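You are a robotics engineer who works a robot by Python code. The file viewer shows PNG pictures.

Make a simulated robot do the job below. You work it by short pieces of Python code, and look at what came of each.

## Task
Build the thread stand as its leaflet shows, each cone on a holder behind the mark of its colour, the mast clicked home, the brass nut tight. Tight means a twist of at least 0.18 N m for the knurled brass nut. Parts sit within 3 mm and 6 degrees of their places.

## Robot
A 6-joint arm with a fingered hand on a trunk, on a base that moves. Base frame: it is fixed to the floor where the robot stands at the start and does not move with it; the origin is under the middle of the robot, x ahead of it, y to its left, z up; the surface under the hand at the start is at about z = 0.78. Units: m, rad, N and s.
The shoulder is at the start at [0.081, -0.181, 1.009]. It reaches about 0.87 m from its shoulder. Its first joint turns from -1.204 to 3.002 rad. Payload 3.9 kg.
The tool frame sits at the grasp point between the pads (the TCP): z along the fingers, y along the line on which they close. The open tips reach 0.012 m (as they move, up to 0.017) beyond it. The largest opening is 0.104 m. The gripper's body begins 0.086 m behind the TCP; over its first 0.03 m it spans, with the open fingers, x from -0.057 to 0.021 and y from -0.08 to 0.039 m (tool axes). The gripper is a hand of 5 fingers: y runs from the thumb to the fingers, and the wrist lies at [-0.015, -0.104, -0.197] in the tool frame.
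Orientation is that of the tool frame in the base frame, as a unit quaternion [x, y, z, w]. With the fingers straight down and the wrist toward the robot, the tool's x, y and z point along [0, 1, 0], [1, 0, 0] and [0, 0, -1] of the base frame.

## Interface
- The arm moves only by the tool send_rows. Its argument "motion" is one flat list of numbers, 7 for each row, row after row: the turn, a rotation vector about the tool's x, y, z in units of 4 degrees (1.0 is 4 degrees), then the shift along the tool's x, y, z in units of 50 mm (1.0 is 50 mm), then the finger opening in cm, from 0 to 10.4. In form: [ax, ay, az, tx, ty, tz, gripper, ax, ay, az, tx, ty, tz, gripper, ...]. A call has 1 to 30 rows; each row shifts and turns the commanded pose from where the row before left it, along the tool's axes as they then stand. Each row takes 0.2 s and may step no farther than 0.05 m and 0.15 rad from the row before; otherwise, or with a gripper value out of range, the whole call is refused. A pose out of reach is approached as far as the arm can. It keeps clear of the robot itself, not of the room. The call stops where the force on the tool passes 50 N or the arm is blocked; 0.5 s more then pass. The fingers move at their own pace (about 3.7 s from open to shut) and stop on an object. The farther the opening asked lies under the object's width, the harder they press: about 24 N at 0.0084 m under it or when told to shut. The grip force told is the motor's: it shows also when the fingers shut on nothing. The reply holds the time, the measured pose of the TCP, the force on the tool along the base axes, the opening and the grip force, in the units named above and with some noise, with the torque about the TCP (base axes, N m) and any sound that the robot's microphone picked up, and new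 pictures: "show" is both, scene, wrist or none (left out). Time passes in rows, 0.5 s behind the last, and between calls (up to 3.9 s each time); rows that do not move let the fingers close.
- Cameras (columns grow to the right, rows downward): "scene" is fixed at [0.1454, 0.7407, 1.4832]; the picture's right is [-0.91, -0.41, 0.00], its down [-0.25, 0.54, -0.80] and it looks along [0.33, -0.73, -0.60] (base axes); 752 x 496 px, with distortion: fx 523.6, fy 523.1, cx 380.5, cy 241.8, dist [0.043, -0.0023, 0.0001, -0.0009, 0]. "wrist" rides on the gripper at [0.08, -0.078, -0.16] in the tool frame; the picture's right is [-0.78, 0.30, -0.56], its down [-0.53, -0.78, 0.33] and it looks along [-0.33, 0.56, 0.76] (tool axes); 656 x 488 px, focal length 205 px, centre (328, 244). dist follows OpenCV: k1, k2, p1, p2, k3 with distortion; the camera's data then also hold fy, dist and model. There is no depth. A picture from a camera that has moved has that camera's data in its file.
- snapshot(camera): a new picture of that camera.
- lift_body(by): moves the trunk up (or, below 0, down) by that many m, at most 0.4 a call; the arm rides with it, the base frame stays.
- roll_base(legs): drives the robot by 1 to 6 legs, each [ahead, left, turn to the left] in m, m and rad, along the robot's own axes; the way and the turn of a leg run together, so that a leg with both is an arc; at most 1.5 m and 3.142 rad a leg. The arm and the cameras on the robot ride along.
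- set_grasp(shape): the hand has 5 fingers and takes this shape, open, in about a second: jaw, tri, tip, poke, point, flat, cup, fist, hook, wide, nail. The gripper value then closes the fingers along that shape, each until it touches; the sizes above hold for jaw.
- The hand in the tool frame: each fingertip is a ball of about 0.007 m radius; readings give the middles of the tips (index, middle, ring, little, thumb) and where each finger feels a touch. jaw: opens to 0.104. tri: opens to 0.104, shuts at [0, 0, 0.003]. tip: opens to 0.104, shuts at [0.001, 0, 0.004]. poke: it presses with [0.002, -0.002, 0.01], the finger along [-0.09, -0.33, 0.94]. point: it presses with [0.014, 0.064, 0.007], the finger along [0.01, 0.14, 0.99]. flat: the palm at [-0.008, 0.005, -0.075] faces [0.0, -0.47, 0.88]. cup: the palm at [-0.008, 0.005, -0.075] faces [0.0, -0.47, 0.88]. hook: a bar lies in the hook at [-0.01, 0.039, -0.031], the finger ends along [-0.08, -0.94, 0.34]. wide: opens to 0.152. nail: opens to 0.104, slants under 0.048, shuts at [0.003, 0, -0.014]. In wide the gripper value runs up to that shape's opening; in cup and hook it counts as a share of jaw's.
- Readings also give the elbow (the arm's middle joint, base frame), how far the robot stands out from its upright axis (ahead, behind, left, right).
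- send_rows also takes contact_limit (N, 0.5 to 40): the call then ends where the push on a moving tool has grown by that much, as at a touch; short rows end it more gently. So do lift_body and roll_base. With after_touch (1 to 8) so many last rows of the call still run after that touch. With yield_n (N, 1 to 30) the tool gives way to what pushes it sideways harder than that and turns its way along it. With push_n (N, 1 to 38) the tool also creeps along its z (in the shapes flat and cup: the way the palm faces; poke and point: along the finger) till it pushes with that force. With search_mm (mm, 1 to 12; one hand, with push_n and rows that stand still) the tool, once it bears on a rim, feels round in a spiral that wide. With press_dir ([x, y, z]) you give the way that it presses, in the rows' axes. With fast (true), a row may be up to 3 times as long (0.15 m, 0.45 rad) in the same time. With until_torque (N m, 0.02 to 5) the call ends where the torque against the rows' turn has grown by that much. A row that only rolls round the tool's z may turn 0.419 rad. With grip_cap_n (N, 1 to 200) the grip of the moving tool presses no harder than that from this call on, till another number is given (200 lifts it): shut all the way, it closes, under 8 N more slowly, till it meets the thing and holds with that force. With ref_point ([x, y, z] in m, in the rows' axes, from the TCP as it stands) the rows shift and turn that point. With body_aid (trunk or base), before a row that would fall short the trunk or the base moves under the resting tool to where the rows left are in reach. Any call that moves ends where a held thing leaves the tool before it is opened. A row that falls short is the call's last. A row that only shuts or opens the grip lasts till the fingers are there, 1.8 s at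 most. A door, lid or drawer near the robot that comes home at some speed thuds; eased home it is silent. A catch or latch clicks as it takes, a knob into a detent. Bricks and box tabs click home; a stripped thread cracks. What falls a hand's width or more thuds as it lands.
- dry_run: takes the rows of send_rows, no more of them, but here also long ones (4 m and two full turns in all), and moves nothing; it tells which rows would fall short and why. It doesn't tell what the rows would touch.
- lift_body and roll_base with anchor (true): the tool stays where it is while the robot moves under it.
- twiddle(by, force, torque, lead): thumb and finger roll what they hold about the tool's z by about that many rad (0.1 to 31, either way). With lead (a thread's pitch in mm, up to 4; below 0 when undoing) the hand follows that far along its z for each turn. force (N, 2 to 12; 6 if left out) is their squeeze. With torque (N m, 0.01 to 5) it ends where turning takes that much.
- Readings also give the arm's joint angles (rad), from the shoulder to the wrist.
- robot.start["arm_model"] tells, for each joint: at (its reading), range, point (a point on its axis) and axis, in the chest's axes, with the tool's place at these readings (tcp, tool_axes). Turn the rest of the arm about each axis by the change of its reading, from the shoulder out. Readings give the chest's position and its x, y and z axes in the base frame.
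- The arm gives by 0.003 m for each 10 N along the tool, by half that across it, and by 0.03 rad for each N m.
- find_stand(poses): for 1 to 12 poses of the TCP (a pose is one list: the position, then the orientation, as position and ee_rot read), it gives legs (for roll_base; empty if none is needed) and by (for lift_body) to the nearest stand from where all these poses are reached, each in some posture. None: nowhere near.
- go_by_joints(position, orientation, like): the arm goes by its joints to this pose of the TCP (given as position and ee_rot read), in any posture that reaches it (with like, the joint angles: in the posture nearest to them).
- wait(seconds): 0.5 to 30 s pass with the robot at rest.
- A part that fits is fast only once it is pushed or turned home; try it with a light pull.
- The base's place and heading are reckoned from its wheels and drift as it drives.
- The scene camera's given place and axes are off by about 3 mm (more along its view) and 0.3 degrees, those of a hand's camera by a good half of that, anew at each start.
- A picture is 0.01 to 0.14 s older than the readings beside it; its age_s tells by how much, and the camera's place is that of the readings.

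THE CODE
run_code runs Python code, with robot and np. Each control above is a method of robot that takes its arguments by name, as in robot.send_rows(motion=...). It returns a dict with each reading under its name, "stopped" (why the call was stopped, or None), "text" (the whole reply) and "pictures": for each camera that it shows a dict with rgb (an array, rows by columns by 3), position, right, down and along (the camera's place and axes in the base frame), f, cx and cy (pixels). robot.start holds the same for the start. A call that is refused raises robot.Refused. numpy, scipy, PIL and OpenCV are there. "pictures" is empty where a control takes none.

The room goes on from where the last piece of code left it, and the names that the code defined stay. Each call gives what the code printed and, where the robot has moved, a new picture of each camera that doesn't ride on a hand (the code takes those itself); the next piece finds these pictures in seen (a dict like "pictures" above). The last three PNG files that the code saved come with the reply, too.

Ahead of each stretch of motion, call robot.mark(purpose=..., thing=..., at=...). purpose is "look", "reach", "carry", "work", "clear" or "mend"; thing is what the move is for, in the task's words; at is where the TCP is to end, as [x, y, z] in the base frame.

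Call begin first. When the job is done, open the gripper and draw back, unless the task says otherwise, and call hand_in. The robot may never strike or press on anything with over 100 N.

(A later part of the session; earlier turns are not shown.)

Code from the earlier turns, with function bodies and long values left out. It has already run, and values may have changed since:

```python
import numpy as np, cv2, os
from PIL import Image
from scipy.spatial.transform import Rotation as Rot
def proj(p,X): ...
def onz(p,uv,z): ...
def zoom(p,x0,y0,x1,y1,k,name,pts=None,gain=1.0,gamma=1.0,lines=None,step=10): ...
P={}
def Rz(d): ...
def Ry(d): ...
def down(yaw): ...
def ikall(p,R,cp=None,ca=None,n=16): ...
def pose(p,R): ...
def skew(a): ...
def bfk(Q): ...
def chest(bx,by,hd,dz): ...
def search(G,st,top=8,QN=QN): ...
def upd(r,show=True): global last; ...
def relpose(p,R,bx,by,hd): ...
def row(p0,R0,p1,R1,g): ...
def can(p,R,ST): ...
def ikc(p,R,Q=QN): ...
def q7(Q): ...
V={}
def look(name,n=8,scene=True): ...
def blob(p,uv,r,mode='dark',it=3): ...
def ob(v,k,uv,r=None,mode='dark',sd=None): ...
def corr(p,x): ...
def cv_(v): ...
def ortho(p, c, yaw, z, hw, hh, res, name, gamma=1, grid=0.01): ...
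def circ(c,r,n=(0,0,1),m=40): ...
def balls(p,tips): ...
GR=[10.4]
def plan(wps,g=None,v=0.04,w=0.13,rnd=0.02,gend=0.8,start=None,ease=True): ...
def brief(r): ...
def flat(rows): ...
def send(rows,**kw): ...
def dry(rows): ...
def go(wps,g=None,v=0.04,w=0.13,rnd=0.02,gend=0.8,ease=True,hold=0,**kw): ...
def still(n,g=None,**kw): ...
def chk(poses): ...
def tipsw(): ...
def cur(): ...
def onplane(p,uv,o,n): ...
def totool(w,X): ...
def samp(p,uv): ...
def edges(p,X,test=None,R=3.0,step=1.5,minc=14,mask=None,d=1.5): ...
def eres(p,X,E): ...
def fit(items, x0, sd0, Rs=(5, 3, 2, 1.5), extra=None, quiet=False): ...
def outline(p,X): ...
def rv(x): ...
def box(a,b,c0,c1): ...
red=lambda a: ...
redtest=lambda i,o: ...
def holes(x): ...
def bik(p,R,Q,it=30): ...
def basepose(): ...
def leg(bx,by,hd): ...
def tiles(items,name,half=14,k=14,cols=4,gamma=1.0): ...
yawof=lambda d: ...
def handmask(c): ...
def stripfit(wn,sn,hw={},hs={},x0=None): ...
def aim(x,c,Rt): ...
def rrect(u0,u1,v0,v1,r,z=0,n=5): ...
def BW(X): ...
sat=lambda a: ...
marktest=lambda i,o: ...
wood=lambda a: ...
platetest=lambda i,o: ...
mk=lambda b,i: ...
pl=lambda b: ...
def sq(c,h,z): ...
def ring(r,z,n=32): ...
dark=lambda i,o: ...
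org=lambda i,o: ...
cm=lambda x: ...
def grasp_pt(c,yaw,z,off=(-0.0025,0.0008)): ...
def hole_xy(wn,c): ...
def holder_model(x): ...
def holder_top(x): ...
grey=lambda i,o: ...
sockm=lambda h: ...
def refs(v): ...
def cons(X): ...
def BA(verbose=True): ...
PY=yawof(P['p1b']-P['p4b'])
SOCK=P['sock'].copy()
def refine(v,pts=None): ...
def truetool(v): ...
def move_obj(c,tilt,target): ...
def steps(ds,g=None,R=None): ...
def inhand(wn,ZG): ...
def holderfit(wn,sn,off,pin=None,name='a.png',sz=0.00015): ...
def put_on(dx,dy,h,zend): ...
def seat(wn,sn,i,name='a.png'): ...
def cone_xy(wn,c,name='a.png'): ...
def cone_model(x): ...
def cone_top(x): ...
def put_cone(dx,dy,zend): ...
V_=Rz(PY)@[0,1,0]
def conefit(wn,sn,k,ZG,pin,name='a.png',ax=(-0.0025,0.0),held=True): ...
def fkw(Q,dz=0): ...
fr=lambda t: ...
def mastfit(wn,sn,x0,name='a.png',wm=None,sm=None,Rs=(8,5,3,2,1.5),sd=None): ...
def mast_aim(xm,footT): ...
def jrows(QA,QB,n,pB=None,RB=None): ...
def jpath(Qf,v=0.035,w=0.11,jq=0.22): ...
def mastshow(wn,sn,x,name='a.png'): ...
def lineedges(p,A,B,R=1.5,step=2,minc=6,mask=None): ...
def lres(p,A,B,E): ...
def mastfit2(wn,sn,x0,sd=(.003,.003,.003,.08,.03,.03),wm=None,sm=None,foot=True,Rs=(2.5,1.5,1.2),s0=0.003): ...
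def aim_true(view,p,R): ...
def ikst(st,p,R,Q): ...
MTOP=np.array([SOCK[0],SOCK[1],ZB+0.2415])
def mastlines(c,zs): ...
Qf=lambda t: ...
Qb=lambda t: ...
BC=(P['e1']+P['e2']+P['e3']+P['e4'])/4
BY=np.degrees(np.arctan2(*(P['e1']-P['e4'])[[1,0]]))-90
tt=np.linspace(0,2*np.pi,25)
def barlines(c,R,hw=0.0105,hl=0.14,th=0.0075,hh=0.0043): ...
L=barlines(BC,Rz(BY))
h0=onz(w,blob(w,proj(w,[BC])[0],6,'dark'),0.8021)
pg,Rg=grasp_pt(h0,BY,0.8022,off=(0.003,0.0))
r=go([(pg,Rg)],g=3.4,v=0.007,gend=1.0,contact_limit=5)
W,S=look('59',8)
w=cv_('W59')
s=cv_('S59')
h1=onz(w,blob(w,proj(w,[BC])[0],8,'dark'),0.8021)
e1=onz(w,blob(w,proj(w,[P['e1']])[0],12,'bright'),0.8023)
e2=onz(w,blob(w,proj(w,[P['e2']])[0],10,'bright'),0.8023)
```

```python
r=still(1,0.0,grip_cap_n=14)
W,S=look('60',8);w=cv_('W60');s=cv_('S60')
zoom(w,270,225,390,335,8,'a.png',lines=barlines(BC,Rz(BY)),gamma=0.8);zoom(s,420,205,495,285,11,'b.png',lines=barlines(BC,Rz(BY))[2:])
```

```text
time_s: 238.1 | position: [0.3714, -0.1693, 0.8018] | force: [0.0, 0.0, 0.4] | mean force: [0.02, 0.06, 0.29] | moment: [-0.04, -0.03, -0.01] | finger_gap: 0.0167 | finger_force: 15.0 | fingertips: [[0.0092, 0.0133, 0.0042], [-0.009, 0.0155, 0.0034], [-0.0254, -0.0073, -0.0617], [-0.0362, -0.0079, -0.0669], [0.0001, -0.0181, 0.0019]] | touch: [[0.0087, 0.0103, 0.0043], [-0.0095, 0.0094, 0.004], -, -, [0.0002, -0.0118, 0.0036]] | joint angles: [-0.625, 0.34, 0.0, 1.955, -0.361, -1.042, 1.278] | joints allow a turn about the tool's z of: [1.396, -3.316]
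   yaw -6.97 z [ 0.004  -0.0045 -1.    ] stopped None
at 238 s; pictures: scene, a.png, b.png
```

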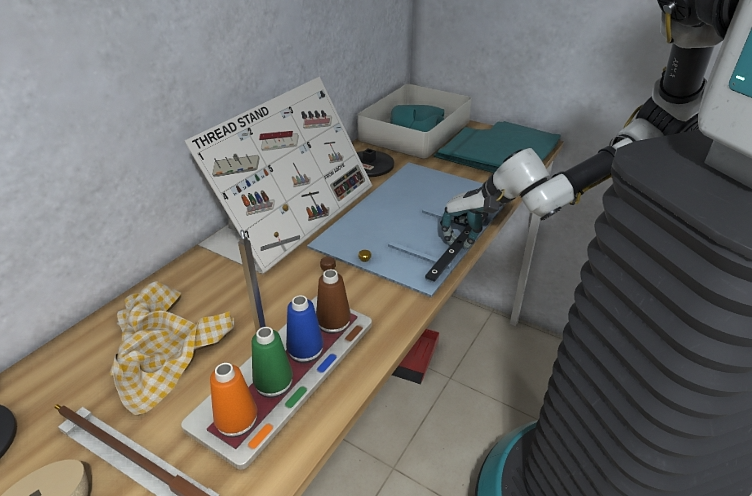

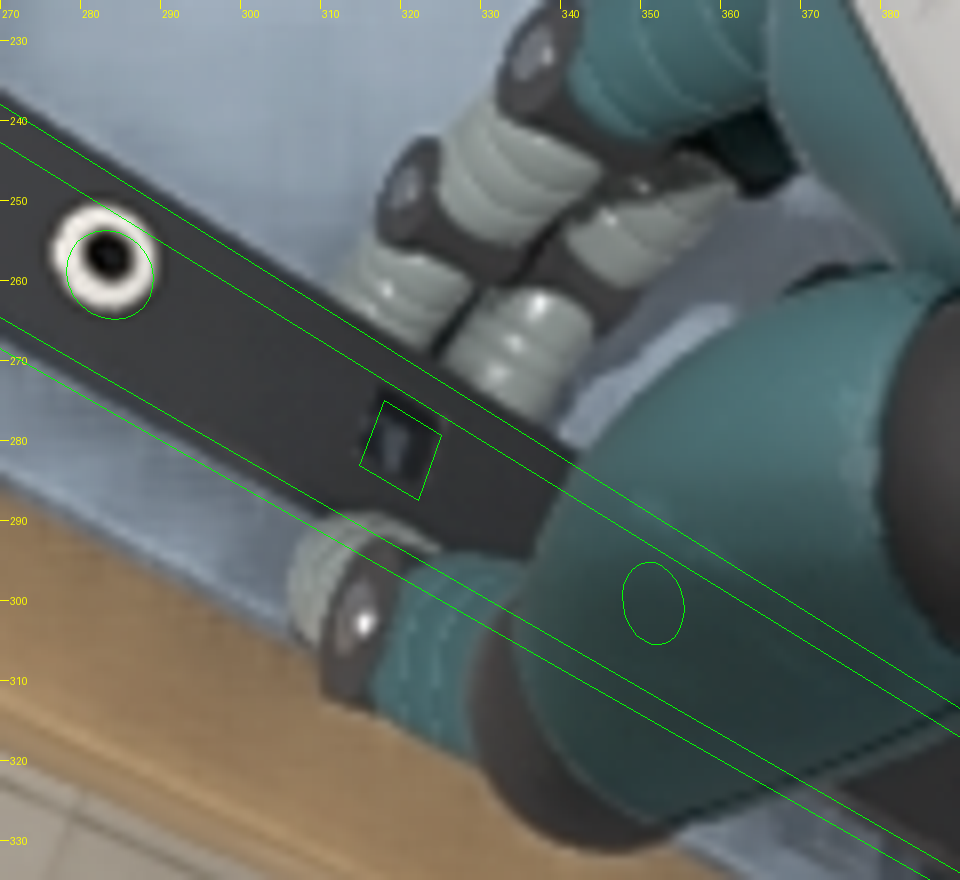

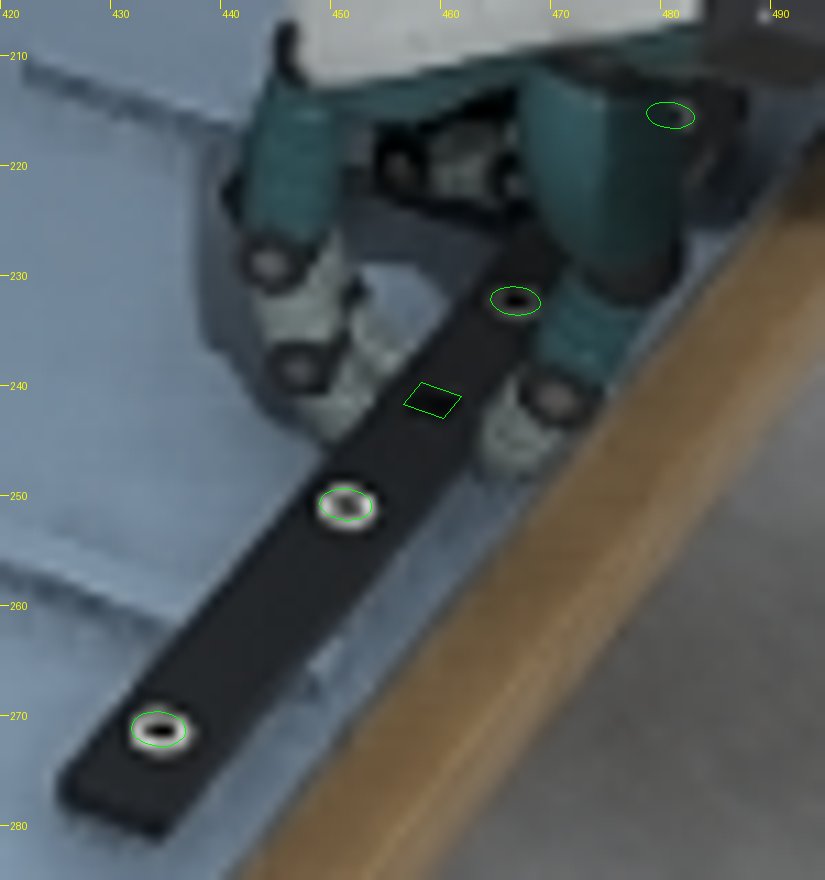

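```python
p0,R0=cur();Rp=down(PY)
pb=np.array([SOCK[0],SOCK[1],1.072])-Rp@[0.003,0,0]
wps=[(p0+[0.002,0,0.04],R0),([0.46,-0.115,0.99],Rp),([0.535,0.02,1.09],Rp),(pb-0.03*V_+[0,0,0.02],Rp),(pb,Rp)]
rows,poses=plan(wps,None,0.035,0.1,0.025);print(len(rows),chk(poses));print(np.round([p for p,_ in poses],3)[::2]);t=dry(rows);print(t)
if 'every row' in t:
    robot.mark(purpose="carry",thing="guide bar",at=[float(pb[0]),float(pb[1]),1.043])
    r=send(rows);W,S=look('61',10)
    Image.fromarray(V['W61']['rgb'].astype(np.uint8)).resize((1312,976),Image.BICUBIC).save('b.png');zoom(cv_('S61'),130,150,330,330,6,'a.png')
```

```text
21 ([0.1, 0.085, 0.069, 0.057, 0.046, 0.038, 0.036, 0.044, 0.055, 0.067, 0.078, 0.091, 0.105, 0.118, 0.129, 0.13, 0.12, 0.106, 0.088, 0.075, 0.07], array([ 1.04, -0.17,  0.75, -0.63, -1.44,  1.  ]))
[[ 0.373 -0.169  0.814]
 [ 0.391 -0.158  0.871]
 [ 0.424 -0.137  0.929]
 [ 0.457 -0.113  0.984]
 [ 0.487 -0.067  1.025]
 [ 0.515 -0.016  1.063]
 [ 0.537  0.041  1.089]
 [ 0.549  0.109  1.091]
 [ 0.56   0.178  1.091]
 [ 0.57   0.245  1.084]
 [ 0.573  0.27   1.072]]
every row is in reach
time_s: 243.6 | position: [0.5749, 0.2678, 1.0718] | force: [0.5, 0.3, -0.9] | moment: [0.01, -0.01, -0.05] | finger_gap: 0.016 | finger_force: 13.5 | fingertips: [[0.0092, 0.0133, 0.0042], [-0.0073, 0.0138, 0.0041], [-0.025, -0.0033, -0.066], [-0.0375, -0.0048, -0.0701], [0.0003, -0.0185, 0.003]] | touch: [[0.0092, 0.0088, 0.004], [-0.0084, 0.0105, 0.0036], -, -, [-0.0006, -0.0125, 0.0033]] | joint angles: [1.019, -0.171, 0.0, 0.798, -0.637, -1.466, 0.983] | joints allow a turn about the tool's z of: [0.349, -1.92]
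   yaw -7.54 z [-0.0028  0.0002 -1.    ] stopped None
at 244 s; pictures: scene, b.png, a.png
```

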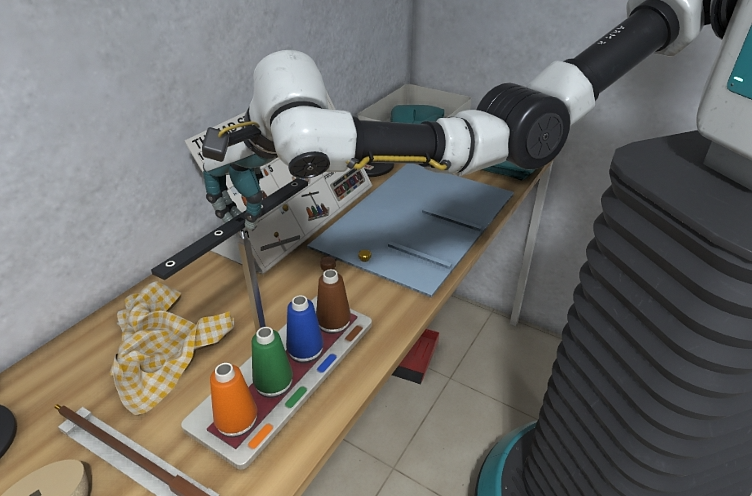

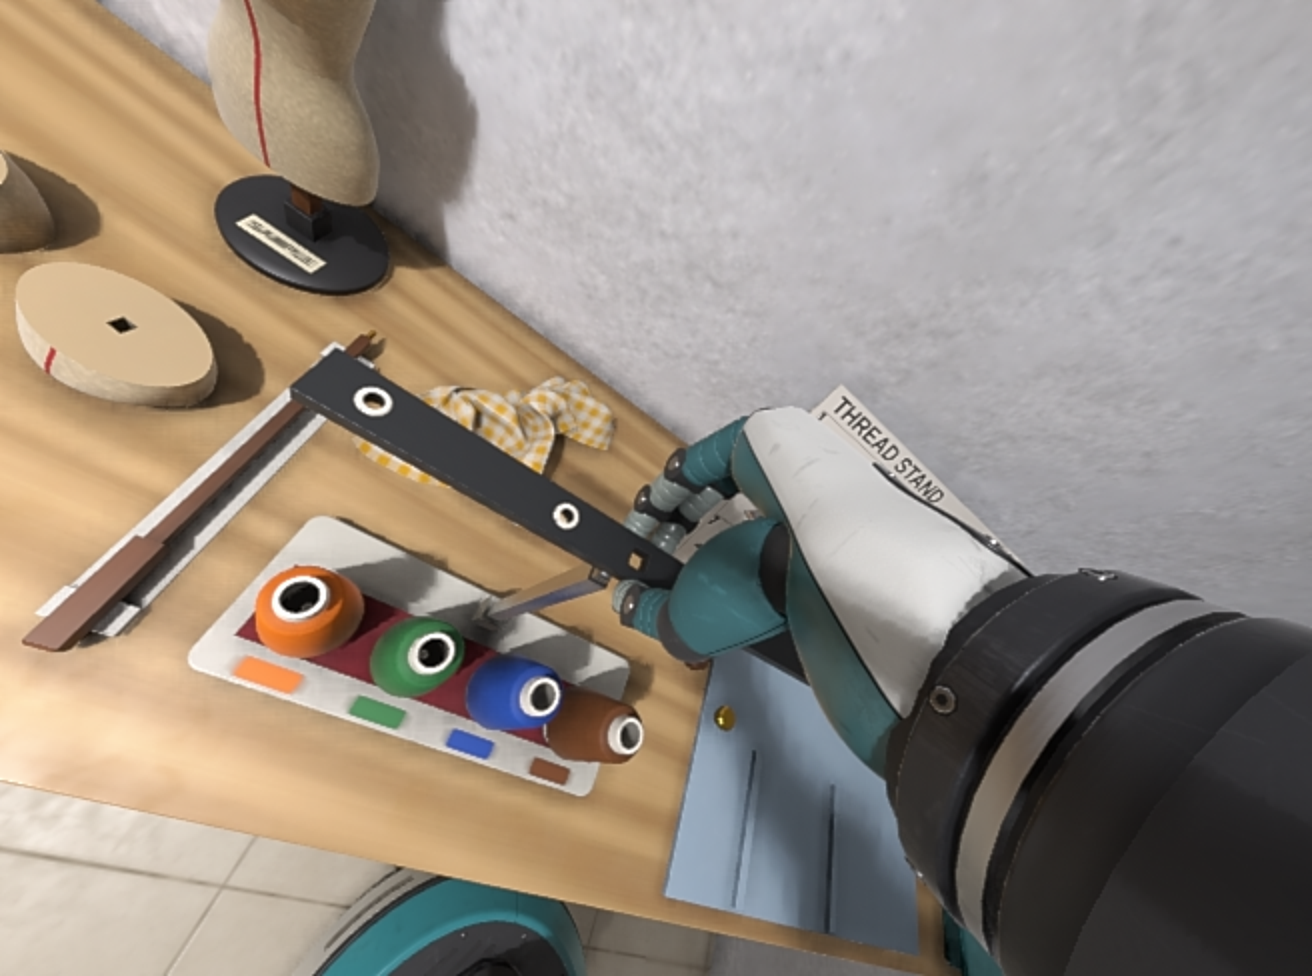

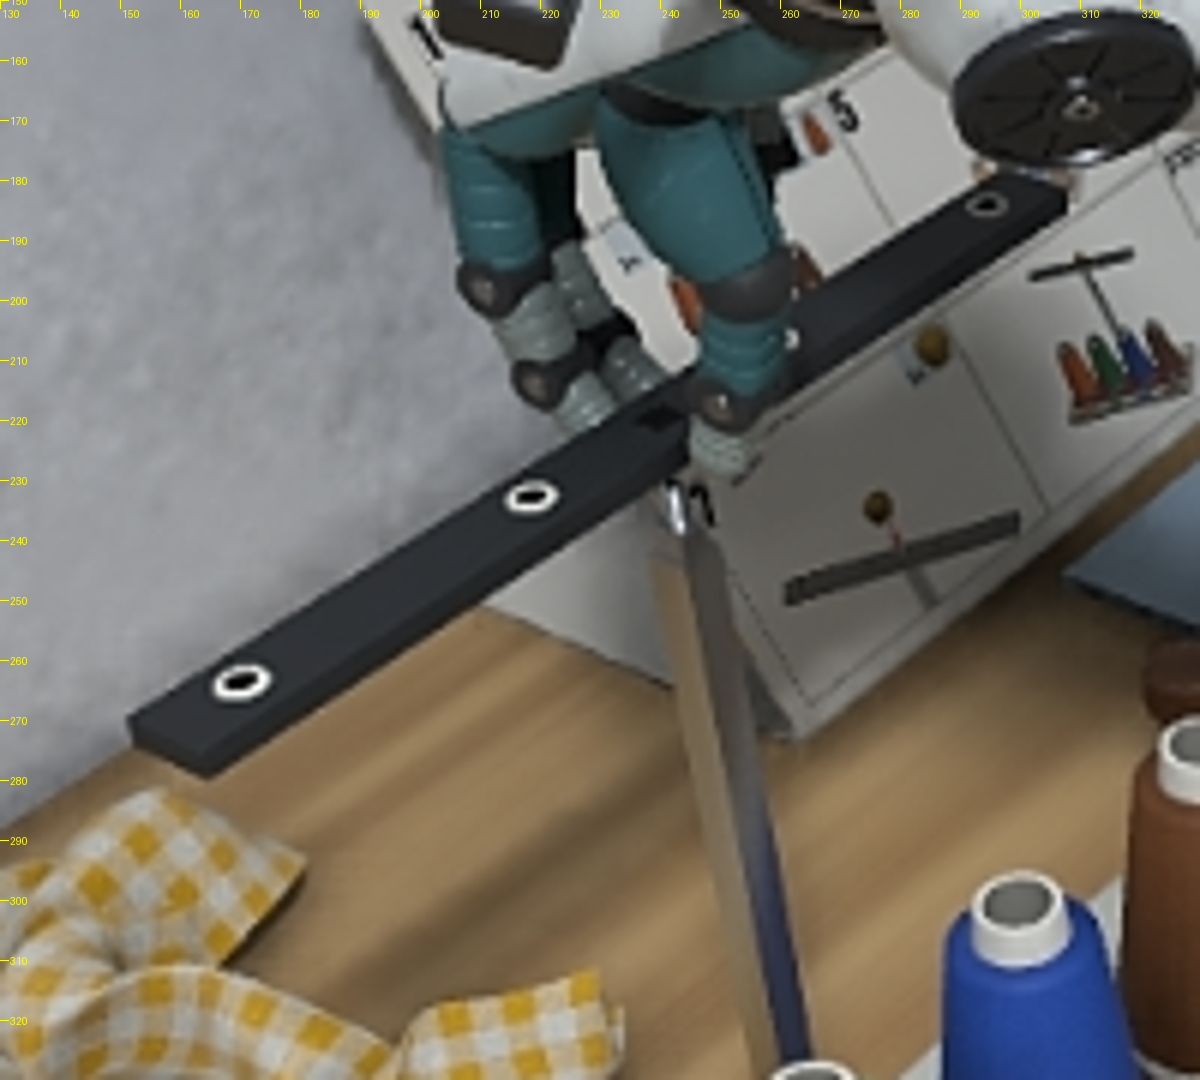

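```python
refine('W61');w=cv_('W61');s=cv_('S61')
tc_=np.linspace(0,2*np.pi,32,endpoint=False)
def barR(x): return rv(x[3:6])@Rz(PY)
def barfit(w,s,x0,eyes_w=(.12,.04),eyes_s=(.12,.04,-.12),Rs=(3,2,1.5),quiet=False):
    # x: centre of top face, rotvec, eyelet radius, half width, half length, thickness
    T=lambda x,X:x[:3]+X@barR(x).T
    eye=lambda y:(lambda x:T(x,np.c_[x[6]*np.cos(tc_),y+x[6]*np.sin(tc_),0*tc_+0.0003]))
    bx=lambda x:T(x,np.array([[a*x[7],b*x[8],-c*x[9]] for a in(-1,1) for b in(-1,1) for c in(0,1)]))
    te=lambda i,o:i.mean(-1)>o.mean(-1)+15;tb=lambda i,o:(i.mean(-1)<75)&(o.mean(-1)>i.mean(-1)+25)&(sat(i)<20)
    it=[]
    for p,ey in((w,eyes_w),(s,eyes_s)):
        if p is None: continue
        c0=proj(p,[x0[:3]])[0]
        it+=[(p,eye(y),dict(test=te,step=1,d=1.25)) for y in ey]+[(p,bx,dict(test=tb,step=2,mask=(lambda c,c0=c0:np.linalg.norm(c-c0)>22)))]
    x,E=fit(it,x0,[.005]*3+[.05]*3+[.0005,.0005,.001,.0005],Rs=Rs,quiet=quiet)
    print('bar',x[:3],'tilt/yaw deg',np.round(np.degrees(x[3:6]),2),x[6:]);return x
tc,Rt=truetool('W61')
xb=barfit(w,s,np.r_[tc+Rt@[0.004,0,0],0,0,0,0.0057,0.0105,0.14,0.0075]);xb=barfit(w,s,xb)
L=barlines(xb[:3],barR(xb),xb[7],xb[8],xb[9])+mastlines(MTOP,MTOP[2])
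tiles([(p,proj(p,[X])[0],L if ov else []) for ov in(1,0) for p,X in((w,xb[:3]+0.127*V_),(w,MTOP+[0,0,.017]),(s,xb[:3]+0.127*V_),(s,MTOP+[0,0,.017]))],'a.png',half=21,k=9,gamma=0.7)
print((xb[:3]-MTOP)*1e3)
```

```text
W61 refs 4 left 0.30 fix [ 0.0002  0.0005  0.0006 -0.0025  0.0026  0.0016]
  edges [(53, 0.08), (39, 0.1), (198, 0.08), (24, 0.32), (20, 0.23), (15, 0.27), (141, 0.08)]
bar [0.5747 0.2726 1.0716] tilt/yaw deg [2.03 0.05 1.27] [0.0056 0.0107 0.1395 0.0073]
  edges [(53, 0.08), (39, 0.11), (197, 0.08), (24, 0.32), (20, 0.23), (15, 0.26), (141, 0.08)]
bar [0.5747 0.2726 1.0716] tilt/yaw deg [2.02 0.04 1.27] [0.0056 0.0107 0.1395 0.0073]
[ 1.0747 -0.5069 36.5646]
at 244 s; pictures: a.png
```

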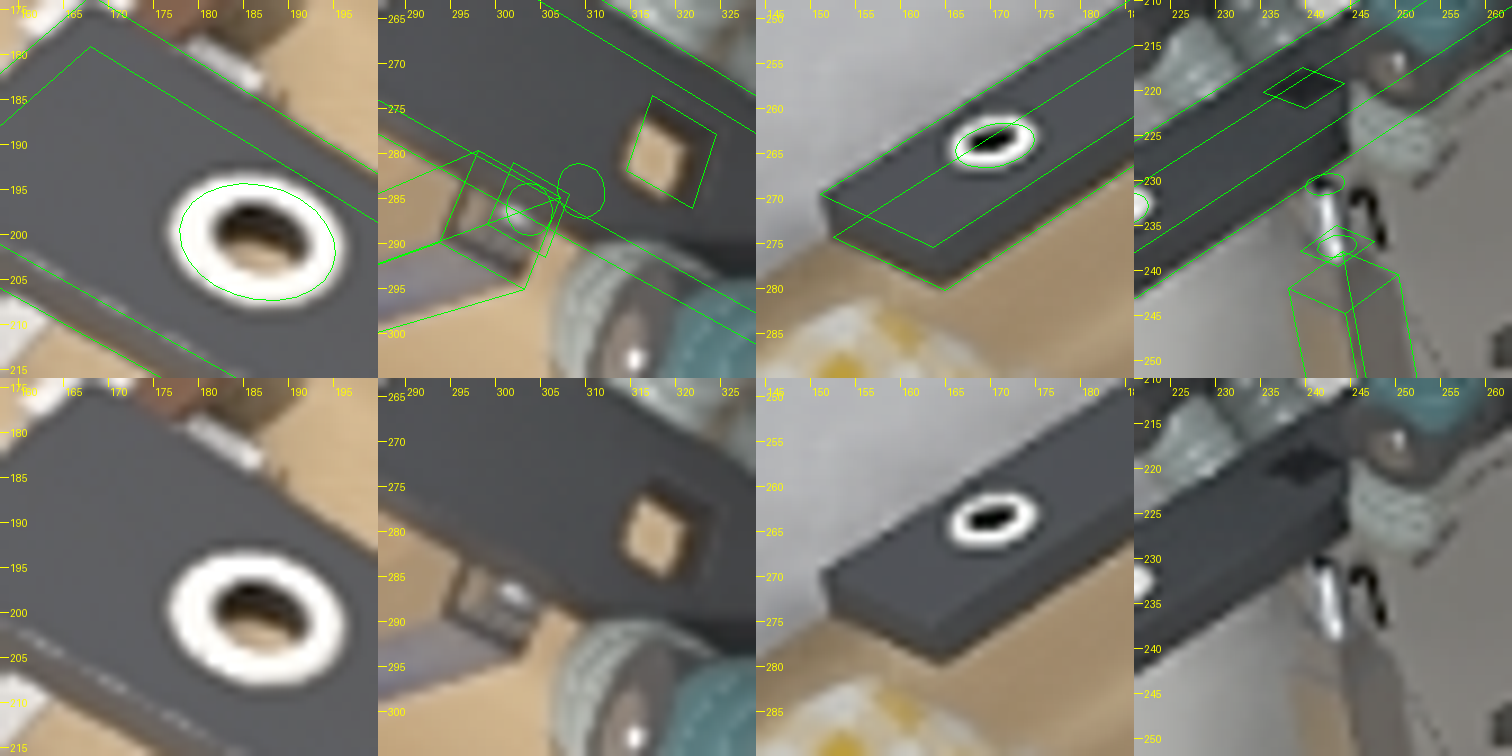

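```python
def relrows(dR,c,d,n,R0=None,p0=None,g=None):
    # turn by dR (rotvec, base axes) about point c and shift by d, in n rows, relative to the commanded pose
    p0_,R0_=cur();p0=p0_ if p0 is None else p0;R0=R0_ if R0 is None else R0
    ps=[(c+rv(np.array(dR)*t)@(p0-c)+np.array(d)*t,rv(np.array(dR)*t)@R0) for t in np.linspace(0,1,n+1)]
    return [row(*ps[k],*ps[k+1],GR[0] if g is None else g) for k in range(n)]
MAX=MTOP+[0.0003,0.0003,0]
d=np.r_[(MAX-xb[:3])[:2],-0.007]
r=send(relrows(-xb[3:6],xb[:3],d,3),contact_limit=3)
def barlook(name,xb,prev,**kw):
    tc0,Rt0=truetool('W'+prev);W,S=look(name,8);refine('W'+name);w=cv_('W'+name);s=cv_('S'+name);tc,Rt=truetool('W'+name);dR=Rt@Rt0.T
    x=xb.copy();x[:3]=tc+dR@(xb[:3]-tc0);x[3:6]=Rot.from_matrix(dR@rv(xb[3:6])).as_rotvec()
    x=barfit(w,s,x,quiet=True,**kw);x=barfit(w,s,x,**kw)
    L=barlines(x[:3],barR(x),x[7],x[8],x[9])+mastlines(MAX,MTOP[2])
    tiles([(p,proj(p,[X])[0],L if ov else []) for ov in(1,0) for p,X in((w,x[:3]+0.127*V_),(w,MTOP+[0,0,.014]),(s,x[:3]+0.127*V_),(s,MTOP+[0,0,.014]))],'a.png',half=21,k=9,gamma=0.7)
    print('hole top - shoulder',np.round((x[:3]-MAX)*1e3,2));return x
xb=barlook('62',xb,'61')
```

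```text
time_s: 244.7 | position: [0.5747, 0.2704, 1.0633] | force: [-0.3, -0.4, -0.4] | moment: [-0.01, -0.03, -0.03] | finger_gap: 0.0159 | finger_force: 14.0 | fingertips: [[0.0092, 0.0133, 0.0042], [-0.0073, 0.0138, 0.0041], [-0.025, -0.0033, -0.066], [-0.0375, -0.0048, -0.0701], [0.0006, -0.0177, 0.0022]] | touch: [[0.0088, 0.0095, 0.0041], [-0.0075, 0.0082, 0.0036], -, -, [0.0011, -0.0134, 0.0031]] | joint angles: [1.045, -0.176, 0.0, 0.709, -0.665, -1.454, 1.026] | joints allow a turn about the tool's z of: [0.175, -1.745]
   yaw -8.84 z [-0.0028 -0.0367 -0.9993] stopped None
W62 refs 4 left 0.22 fix [ 0.0003  0.0001  0.0008 -0.0009  0.003   0.0017]
bar [0.5749 0.2733 1.063 ] tilt/yaw deg [-0.63  0.19 -1.1 ] [0.0056 0.0107 0.1399 0.0074]
  edges [(52, 0.12), (39, 0.13), (188, 0.08), (25, 0.15), (22, 0.21), (2, 1.36), (131, 0.07)]
bar [0.5749 0.2733 1.063 ] tilt/yaw deg [-0.62  0.24 -1.1 ] [0.0056 0.0107 0.1399 0.0074]
hole top - shoulder [ 1.05 -0.07 27.96]
at 245 s; pictures: scene, a.png
```

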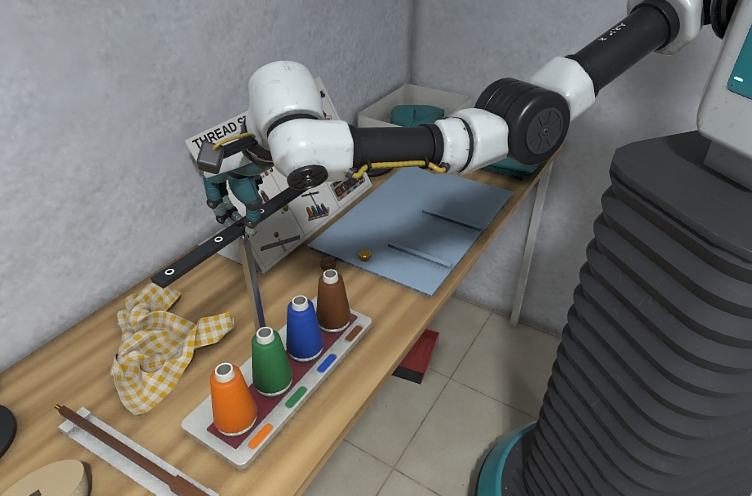

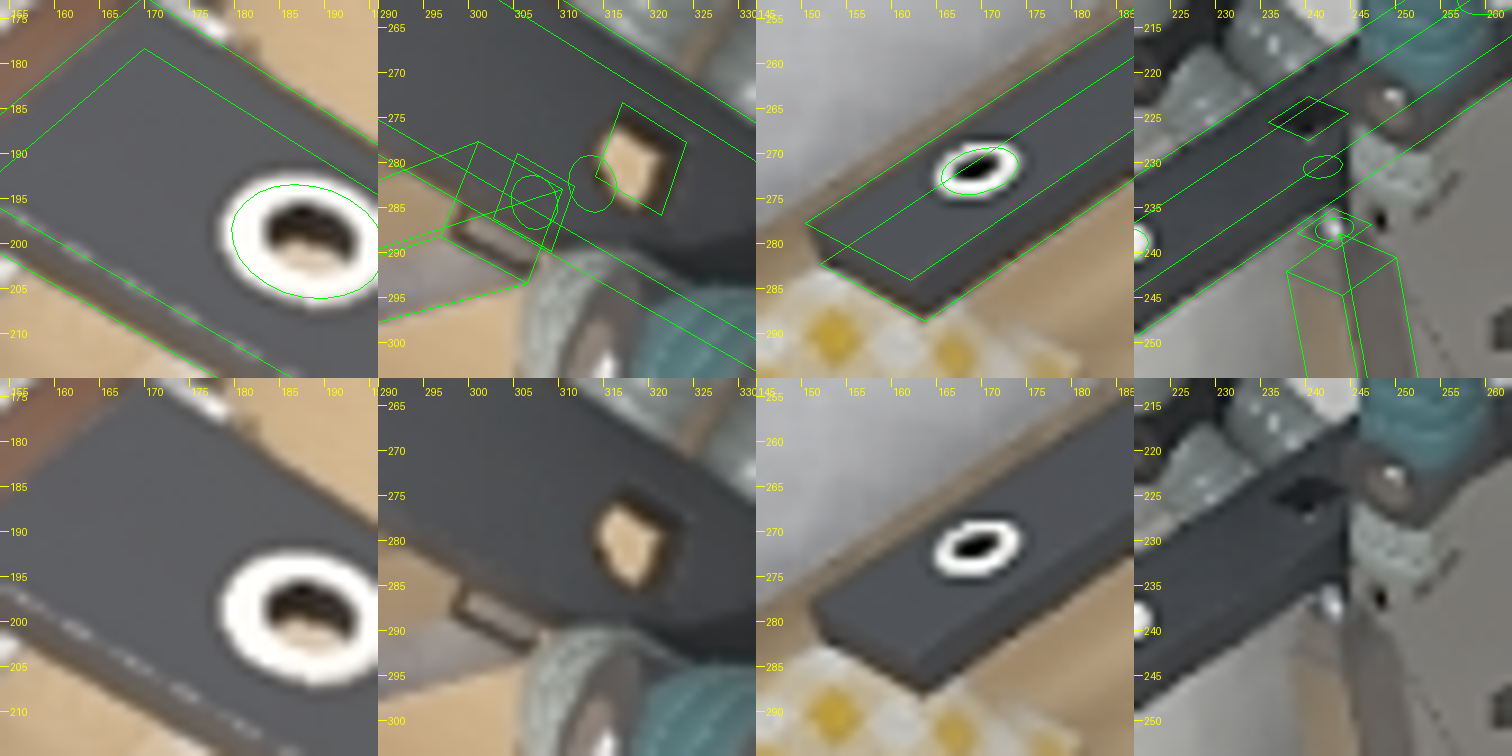

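```python
rows=relrows(np.radians([0.4,0,0.5]),xb[:3],[-0.0011,-0.0002,-0.001],1)+steps([(0,0,-2.5)]*4+[(0,0,-1.5)]*7)
r=send(rows,contact_limit=3)
xb=barlook('63',xb,'62')
```

```text
time_s: 247.4 | position: [0.5738, 0.2708, 1.0424] | force: [-0.9, -1.5, -0.1] | moment: [0.0, -0.03, 0.01] | finger_gap: 0.0159 | finger_force: 14.1 | fingertips: [[0.0092, 0.0133, 0.0042], [-0.0073, 0.0138, 0.0041], [-0.025, -0.0033, -0.066], [-0.0375, -0.0048, -0.0701], [0.0006, -0.0177, 0.0022]] | touch: [[0.0083, 0.0087, 0.004], [-0.0079, 0.0087, 0.0043], -, -, [0.0009, -0.0129, 0.0031]] | joint angles: [1.021, -0.173, 0.0, 0.691, -0.66, -1.41, 1.044] | joints allow a turn about the tool's z of: [0.175, -1.745]
   yaw -8.28 z [-0.0092 -0.0291 -0.9995] stopped None
W63 refs 4 left 0.23 fix [ 0.0005 -0.0007  0.0013  0.0019  0.0045  0.003 ]
bar [0.5735 0.2737 1.0427] tilt/yaw deg [-0.03  0.36 -0.52] [0.0056 0.0107 0.14   0.0075]
  edges [(52, 0.11), (39, 0.15), (188, 0.08), (24, 0.36), (21, 0.34), (2, 1.02), (132, 0.08)]
bar [0.5734 0.2737 1.0427] tilt/yaw deg [-0.03  0.36 -0.53] [0.0056 0.0107 0.14   0.0075]
hole top - shoulder [-0.43  0.31  7.75]
at 247 s; pictures: scene, a.png
```

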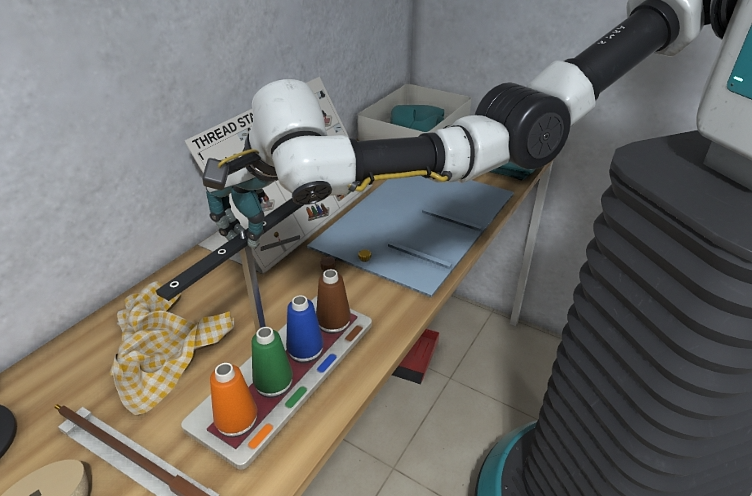

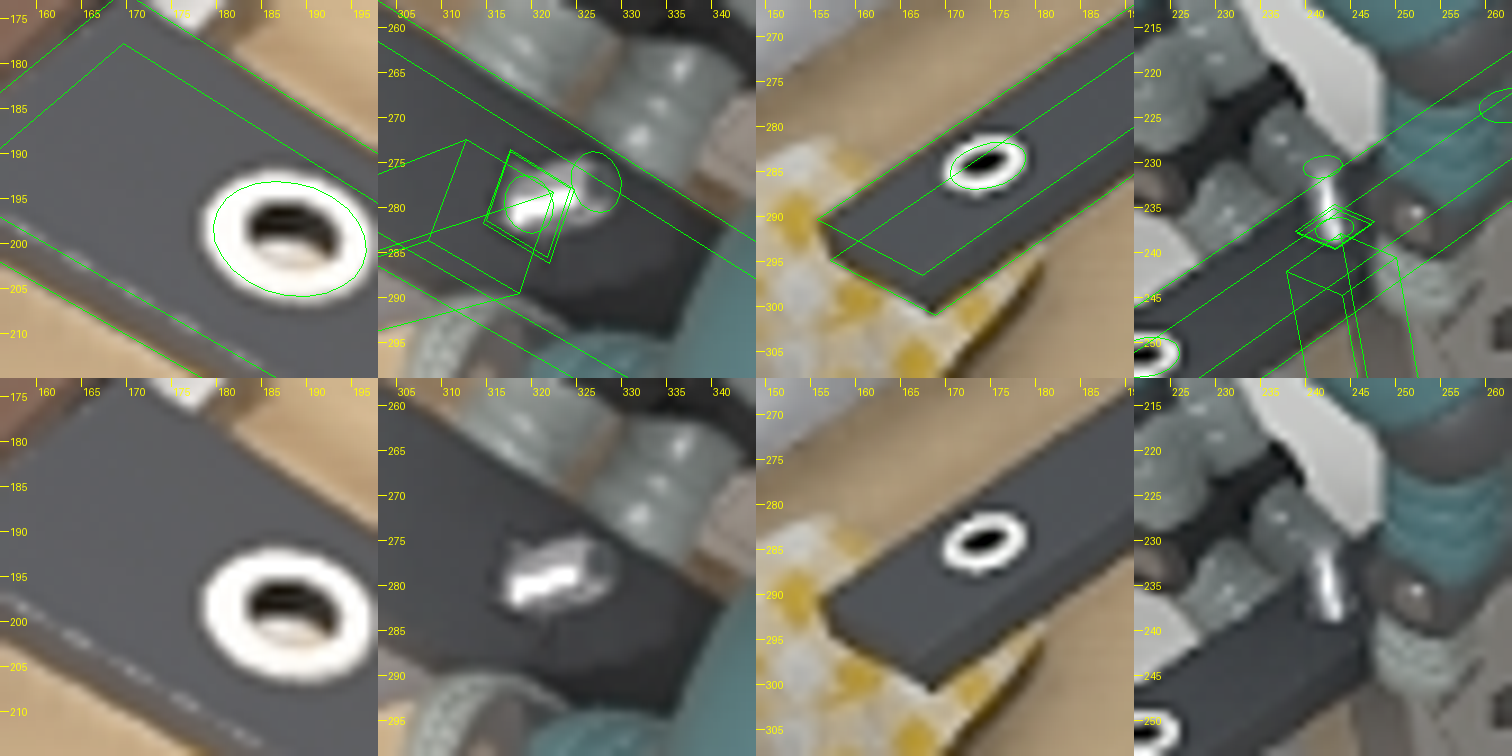

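```python
r=send(steps([(0,0,-0.7),(0,0,-0.7),(0,0,0),(0,0,0)]),contact_limit=4)
xb=barlook('64',xb,'63',eyes_s=(.12,.04))
NP=np.array([0.5387,-0.0421,0.795]);it=[]
for k in V:
    p=cv_(k);d=NP-p['position']
    if d@p['along']>0.05:
        uv=proj(p,[NP])[0]
        if k[0]=='W' and 25<uv[0]<630 and 25<uv[1]<460: it.append((d@p['along'],k,uv,np.degrees(np.arcsin(-d[2]/np.linalg.norm(d)))))
it.sort(key=lambda a:a[0]);print([(k,round(a,2),round(e)) for a,k,uv,e in it])
tiles([(cv_(k),uv) for a,k,uv,e in it[:6]]+[(cv_('W58'),proj(cv_('W58'),[NP])[0]),(cv_('S58'),proj(cv_('S58'),[NP])[0])],'b.png',half=21,k=9,gamma=0.7)
```

```text
time_s: 248.4 | position: [0.574, 0.2711, 1.042] | force: [0.0, -4.0, 2.9] | mean force: [-0.2, -1.99, 2.55] | moment: [0.0, -0.01, -0.01] | finger_gap: 0.016 | finger_force: 14.2 | fingertips: [[0.0092, 0.0133, 0.0042], [-0.0073, 0.0138, 0.0041], [-0.025, -0.0033, -0.066], [-0.0375, -0.0048, -0.0701], [-0.0002, -0.0182, 0.0024]] | touch: [[0.0094, 0.0099, 0.0036], [-0.0087, 0.0094, 0.0038], -, -, [0.0013, -0.0126, 0.0036]] | joint angles: [1.025, -0.173, 0.0, 0.681, -0.66, -1.405, 1.049] | joints allow a turn about the tool's z of: [0.175, -1.745]
   yaw -8.28 z [-0.0077 -0.0278 -0.9996] stopped None
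W64 refs 4 left 0.24 fix [ 0.0005 -0.0007  0.0014  0.0019  0.0045  0.0031]
bar [0.5734 0.2736 1.0425] tilt/yaw deg [ 0.28 -0.44  0.01] [0.0056 0.0107 0.1404 0.0073]
  edges [(53, 0.13), (39, 0.12), (188, 0.06), (24, 0.4), (21, 0.39), (131, 0.06)]
bar [0.5734 0.2736 1.0425] tilt/yaw deg [ 0.28 -0.44  0.01] [0.0056 0.0107 0.1404 0.0072]
hole top - shoulder [-0.46  0.24  7.5 ]
[('W19', np.float64(0.11), 69), ('W18', np.float64(0.13), 70), ('W5', np.float64(0.17), 45), ('W6', np.float64(0.17), 45), ('W14', np.float64(0.17), 74), ('W41', np.float64(0.17), 79), ('W4', np.float64(0.19), 50), ('W13', np.float64(0.19), 76), ('W46', np.float64(0.2), 39), ('W40', np.float64(0.2), 81), ('W47', np.float64(0.2), 39), ('W45', np.float64(0.22), 43), ('W59', np.float64(0.23), 35), ('W60', np.float64(0.23), 35), ('W29', np.float64(0.27), 34), ('W39', np.float64(0.28), 43), ('W58', np.float64(0.29), 44), ('W7', np.float64(0.29), 62), ('W42', np.float64(0.3), 70), ('W24', np.float64(0.3), 38), ('W28', np.float64(0.33), 43), ('W12', np.float64(0.33), 25), ('W38', np.float64(0.34), 51), ('W3', np.float64(0.35), 68), ('W11', np.float64(0.36), 29), ('W8', np.float64(0.38), 35), ('W10', np.float64(0.38), 31), ('W9', np.float64(0.38), 32), ('W0', np.float64(0.44), 50), ('W64', np.float64(0.5), 45), ('W63', np.float64(0.5), 45), ('W61', np.float64(0.51), 47), ('W62', np.float64(0.51), 46), ('W1', np.float64(0.68), 63), ('W2', np.float64(0.75), 73)]
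at 248 s; pictures: scene, a.png, b.png
```

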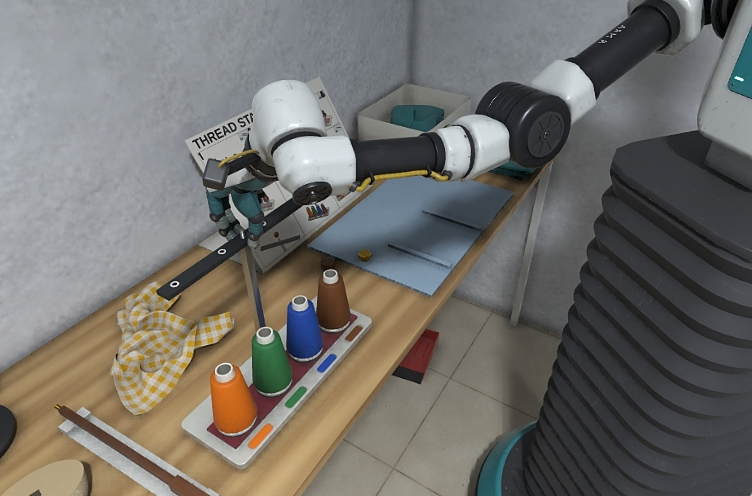

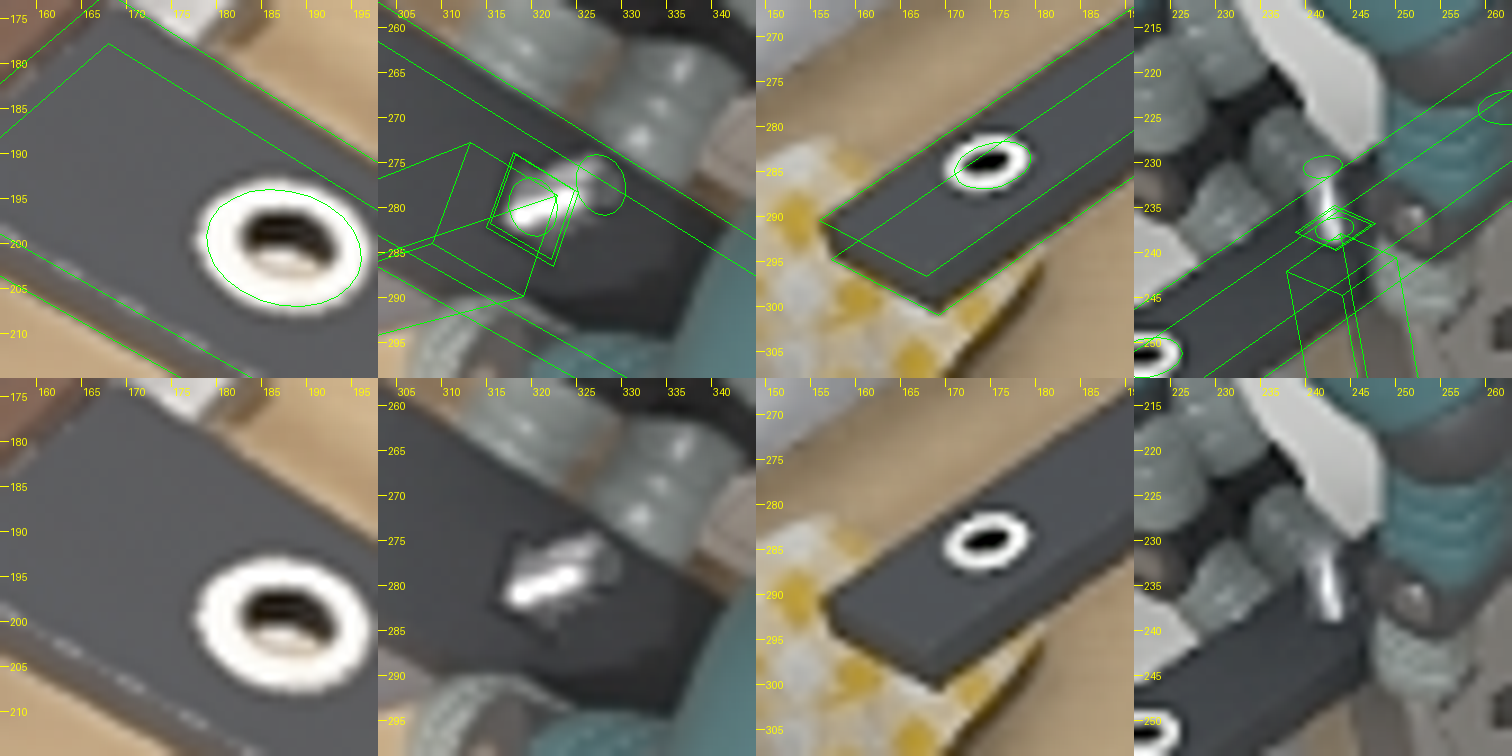

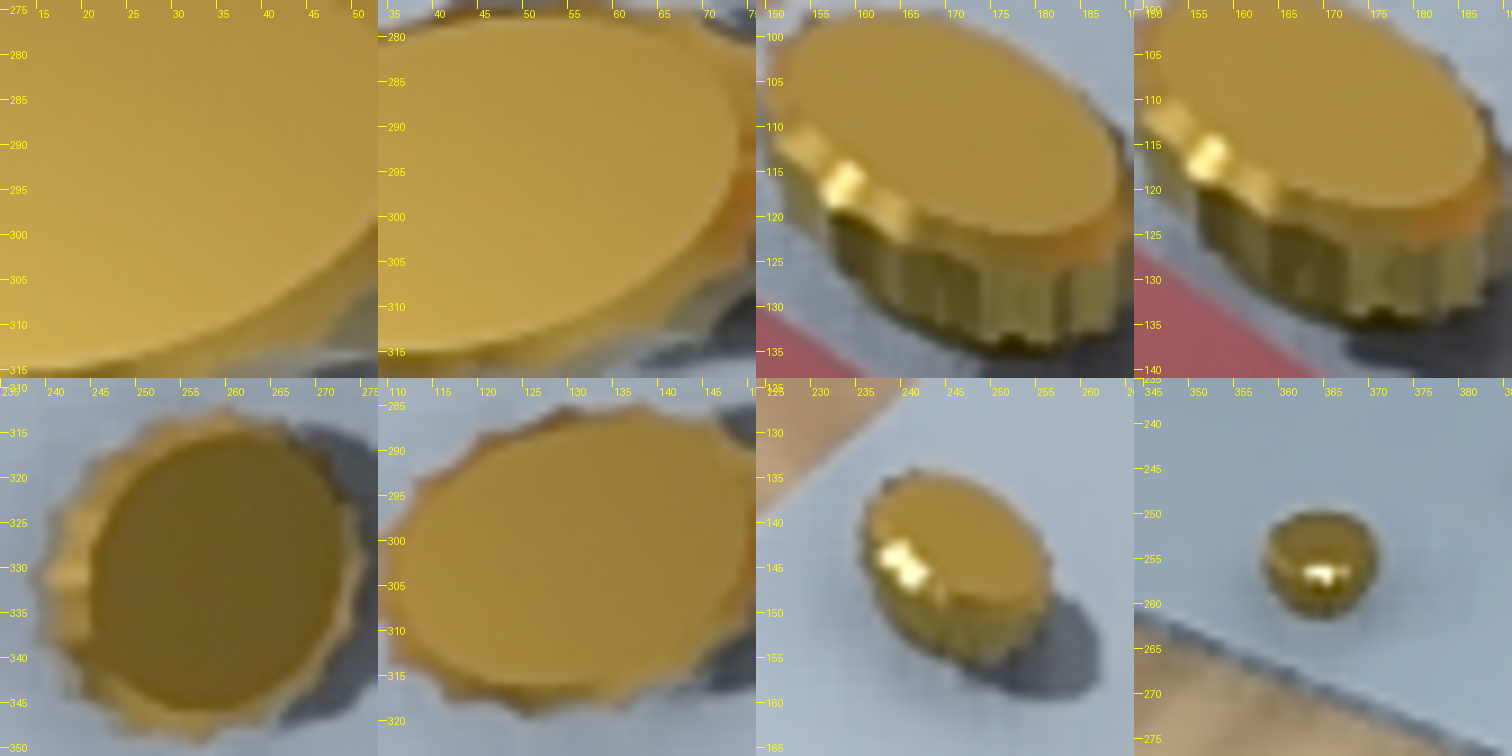

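```python
def nutpts(c,R,r,h,hk,ch=0.0016):
    # c: centre of top face; knurled part down to hk, chamfers
    rings=[(r-ch,0),(r,-ch),(r,-hk),(r-0.003,-hk-0.002)]
    return c+np.concatenate([np.c_[a*np.cos(tc_),a*np.sin(tc_),0*tc_+z] for a,z in rings])@R.T
yel=lambda i,o:((i[...,0]-i[...,2])>(o[...,0]-o[...,2])+15)
vs=['W5','W46','W59','W58','W14','W41','S58','S57']
it=[(cv_(k),(lambda x,j=j:nutpts(x[:3]+np.r_[x[5+2*j:7+2*j],0],np.eye(3),x[3],0,x[4])),dict(test=yel,step=1.5)) for j,k in enumerate(vs)]
xn,E=fit(it,np.r_[0.5387,-0.0421,0.8018,0.0135,0.011,np.zeros(2*len(vs))],[.003,.003,.002,.002,.004]+[.0007]*(2*len(vs)));print(xn)
tiles([(cv_(k),proj(cv_(k),[NP])[0],[outline(cv_(k),it[j][1](xn))]) for j,k in enumerate(vs)],'a.png',half=27,k=7,gamma=0.7)
YN=35
p0,R0=cur();pn=np.array([xn[0],xn[1],0.865])
rows0=steps([(0,0,0.7)],2.0)+steps([(0,0,0)],2.6)+steps([(0,0,0)],3.2)+steps([(0,0,0)],3.6)
GR[0]=3.6
rows,poses=plan([(p0+[0,0,0.04],R0),([0.545,0.12,1.085],down(10)),([0.535,0.0,1.0],down(25)),(pn+[0,0,0.03],down(YN)),(pn,down(YN))],7.0,0.035,0.1,0.02);GR[0]=0.0
print(len(rows),chk(poses));print(np.round([p for p,_ in poses],3));print(dry(rows0+rows))
for yw in (20,35,50):print(yw,ikc([xn[0],xn[1],0.8],down(yw)),ikc([SOCK[0],SOCK[1],1.07],down(yw)))
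```

```text
edges [(78, 0.36), (62, 0.17), (47, 0.2), (41, 0.16), (68, 0.31), (84, 0.43), (26, 0.18), (26, 0.18)]
[ 0.5393 -0.0421  0.8028  0.0133  0.01    0.0002 -0.0008  0.0028  0.0004  0.0004  0.0012 -0.0005 -0.0002 -0.0008 -0.0001  0.0005 -0.0015 -0.0001  0.0002
 -0.0001  0.0002]
16 ([0.064, 0.074, 0.096, 0.116, 0.129, 0.125, 0.114, 0.104, 0.094, 0.085, 0.081, 0.084, 0.09, 0.099, 0.105, 0.107], array([-0.06,  0.56,  1.71,  0.4 , -1.01,  0.27]))
[[ 0.574  0.27   1.054]
 [ 0.572  0.263  1.075]
 [ 0.567  0.236  1.082]
 [ 0.561  0.202  1.083]
 [ 0.554  0.169  1.084]
 [ 0.548  0.135  1.083]
 [ 0.544  0.104  1.073]
 [ 0.541  0.076  1.054]
 [ 0.539  0.048  1.034]
 [ 0.537  0.02   1.014]
 [ 0.536 -0.002  0.989]
 [ 0.537 -0.017  0.958]
 [ 0.538 -0.029  0.926]
 [ 0.539 -0.039  0.894]
 [ 0.539 -0.042  0.873]
 [ 0.539 -0.042  0.865]]
every row is in reach
20 (array([-0.0068,  0.3782,  1.4863,  0.0862, -0.8969,  0.5029]), np.float64(1.8411811336603422e-16), np.float64(0.10697010857395468), np.float64(0.7796474074251203)) (array([ 0.9259, -0.1169,  1.022 , -0.3642, -1.3696,  0.4585]), np.float64(4.97826407119962e-16), np.float64(0.0952169471462181), np.float64(0.2845486972123566))
35 (array([-0.0174,  0.4535,  1.4987,  0.3564, -0.8481,  0.1671]), np.float64(1.6158284927778698e-16), np.float64(0.09889752567869645), np.float64(0.8549369968242075)) (array([ 0.9103, -0.0697,  1.091 , -0.1635, -1.3655,  0.1796]), np.float64(3.1056131135257876e-16), np.float64(0.10003001784556297), np.float64(0.3317261089994933))
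50 (array([ 0.0011,  0.5259,  1.4774,  0.6506, -0.8535, -0.2011]), np.float64(2.7351440619530386e-16), np.float64(0.08964297191391235), np.float64(0.9272991012172838)) (array([ 0.9215, -0.0152,  1.1056,  0.0506, -1.3827, -0.0877]), np.float64(2.0296917716583433e-16), np.float64(0.09753910612211604), np.float64(0.3862607585888809))
at 248 s; pictures: scene, a.png
```

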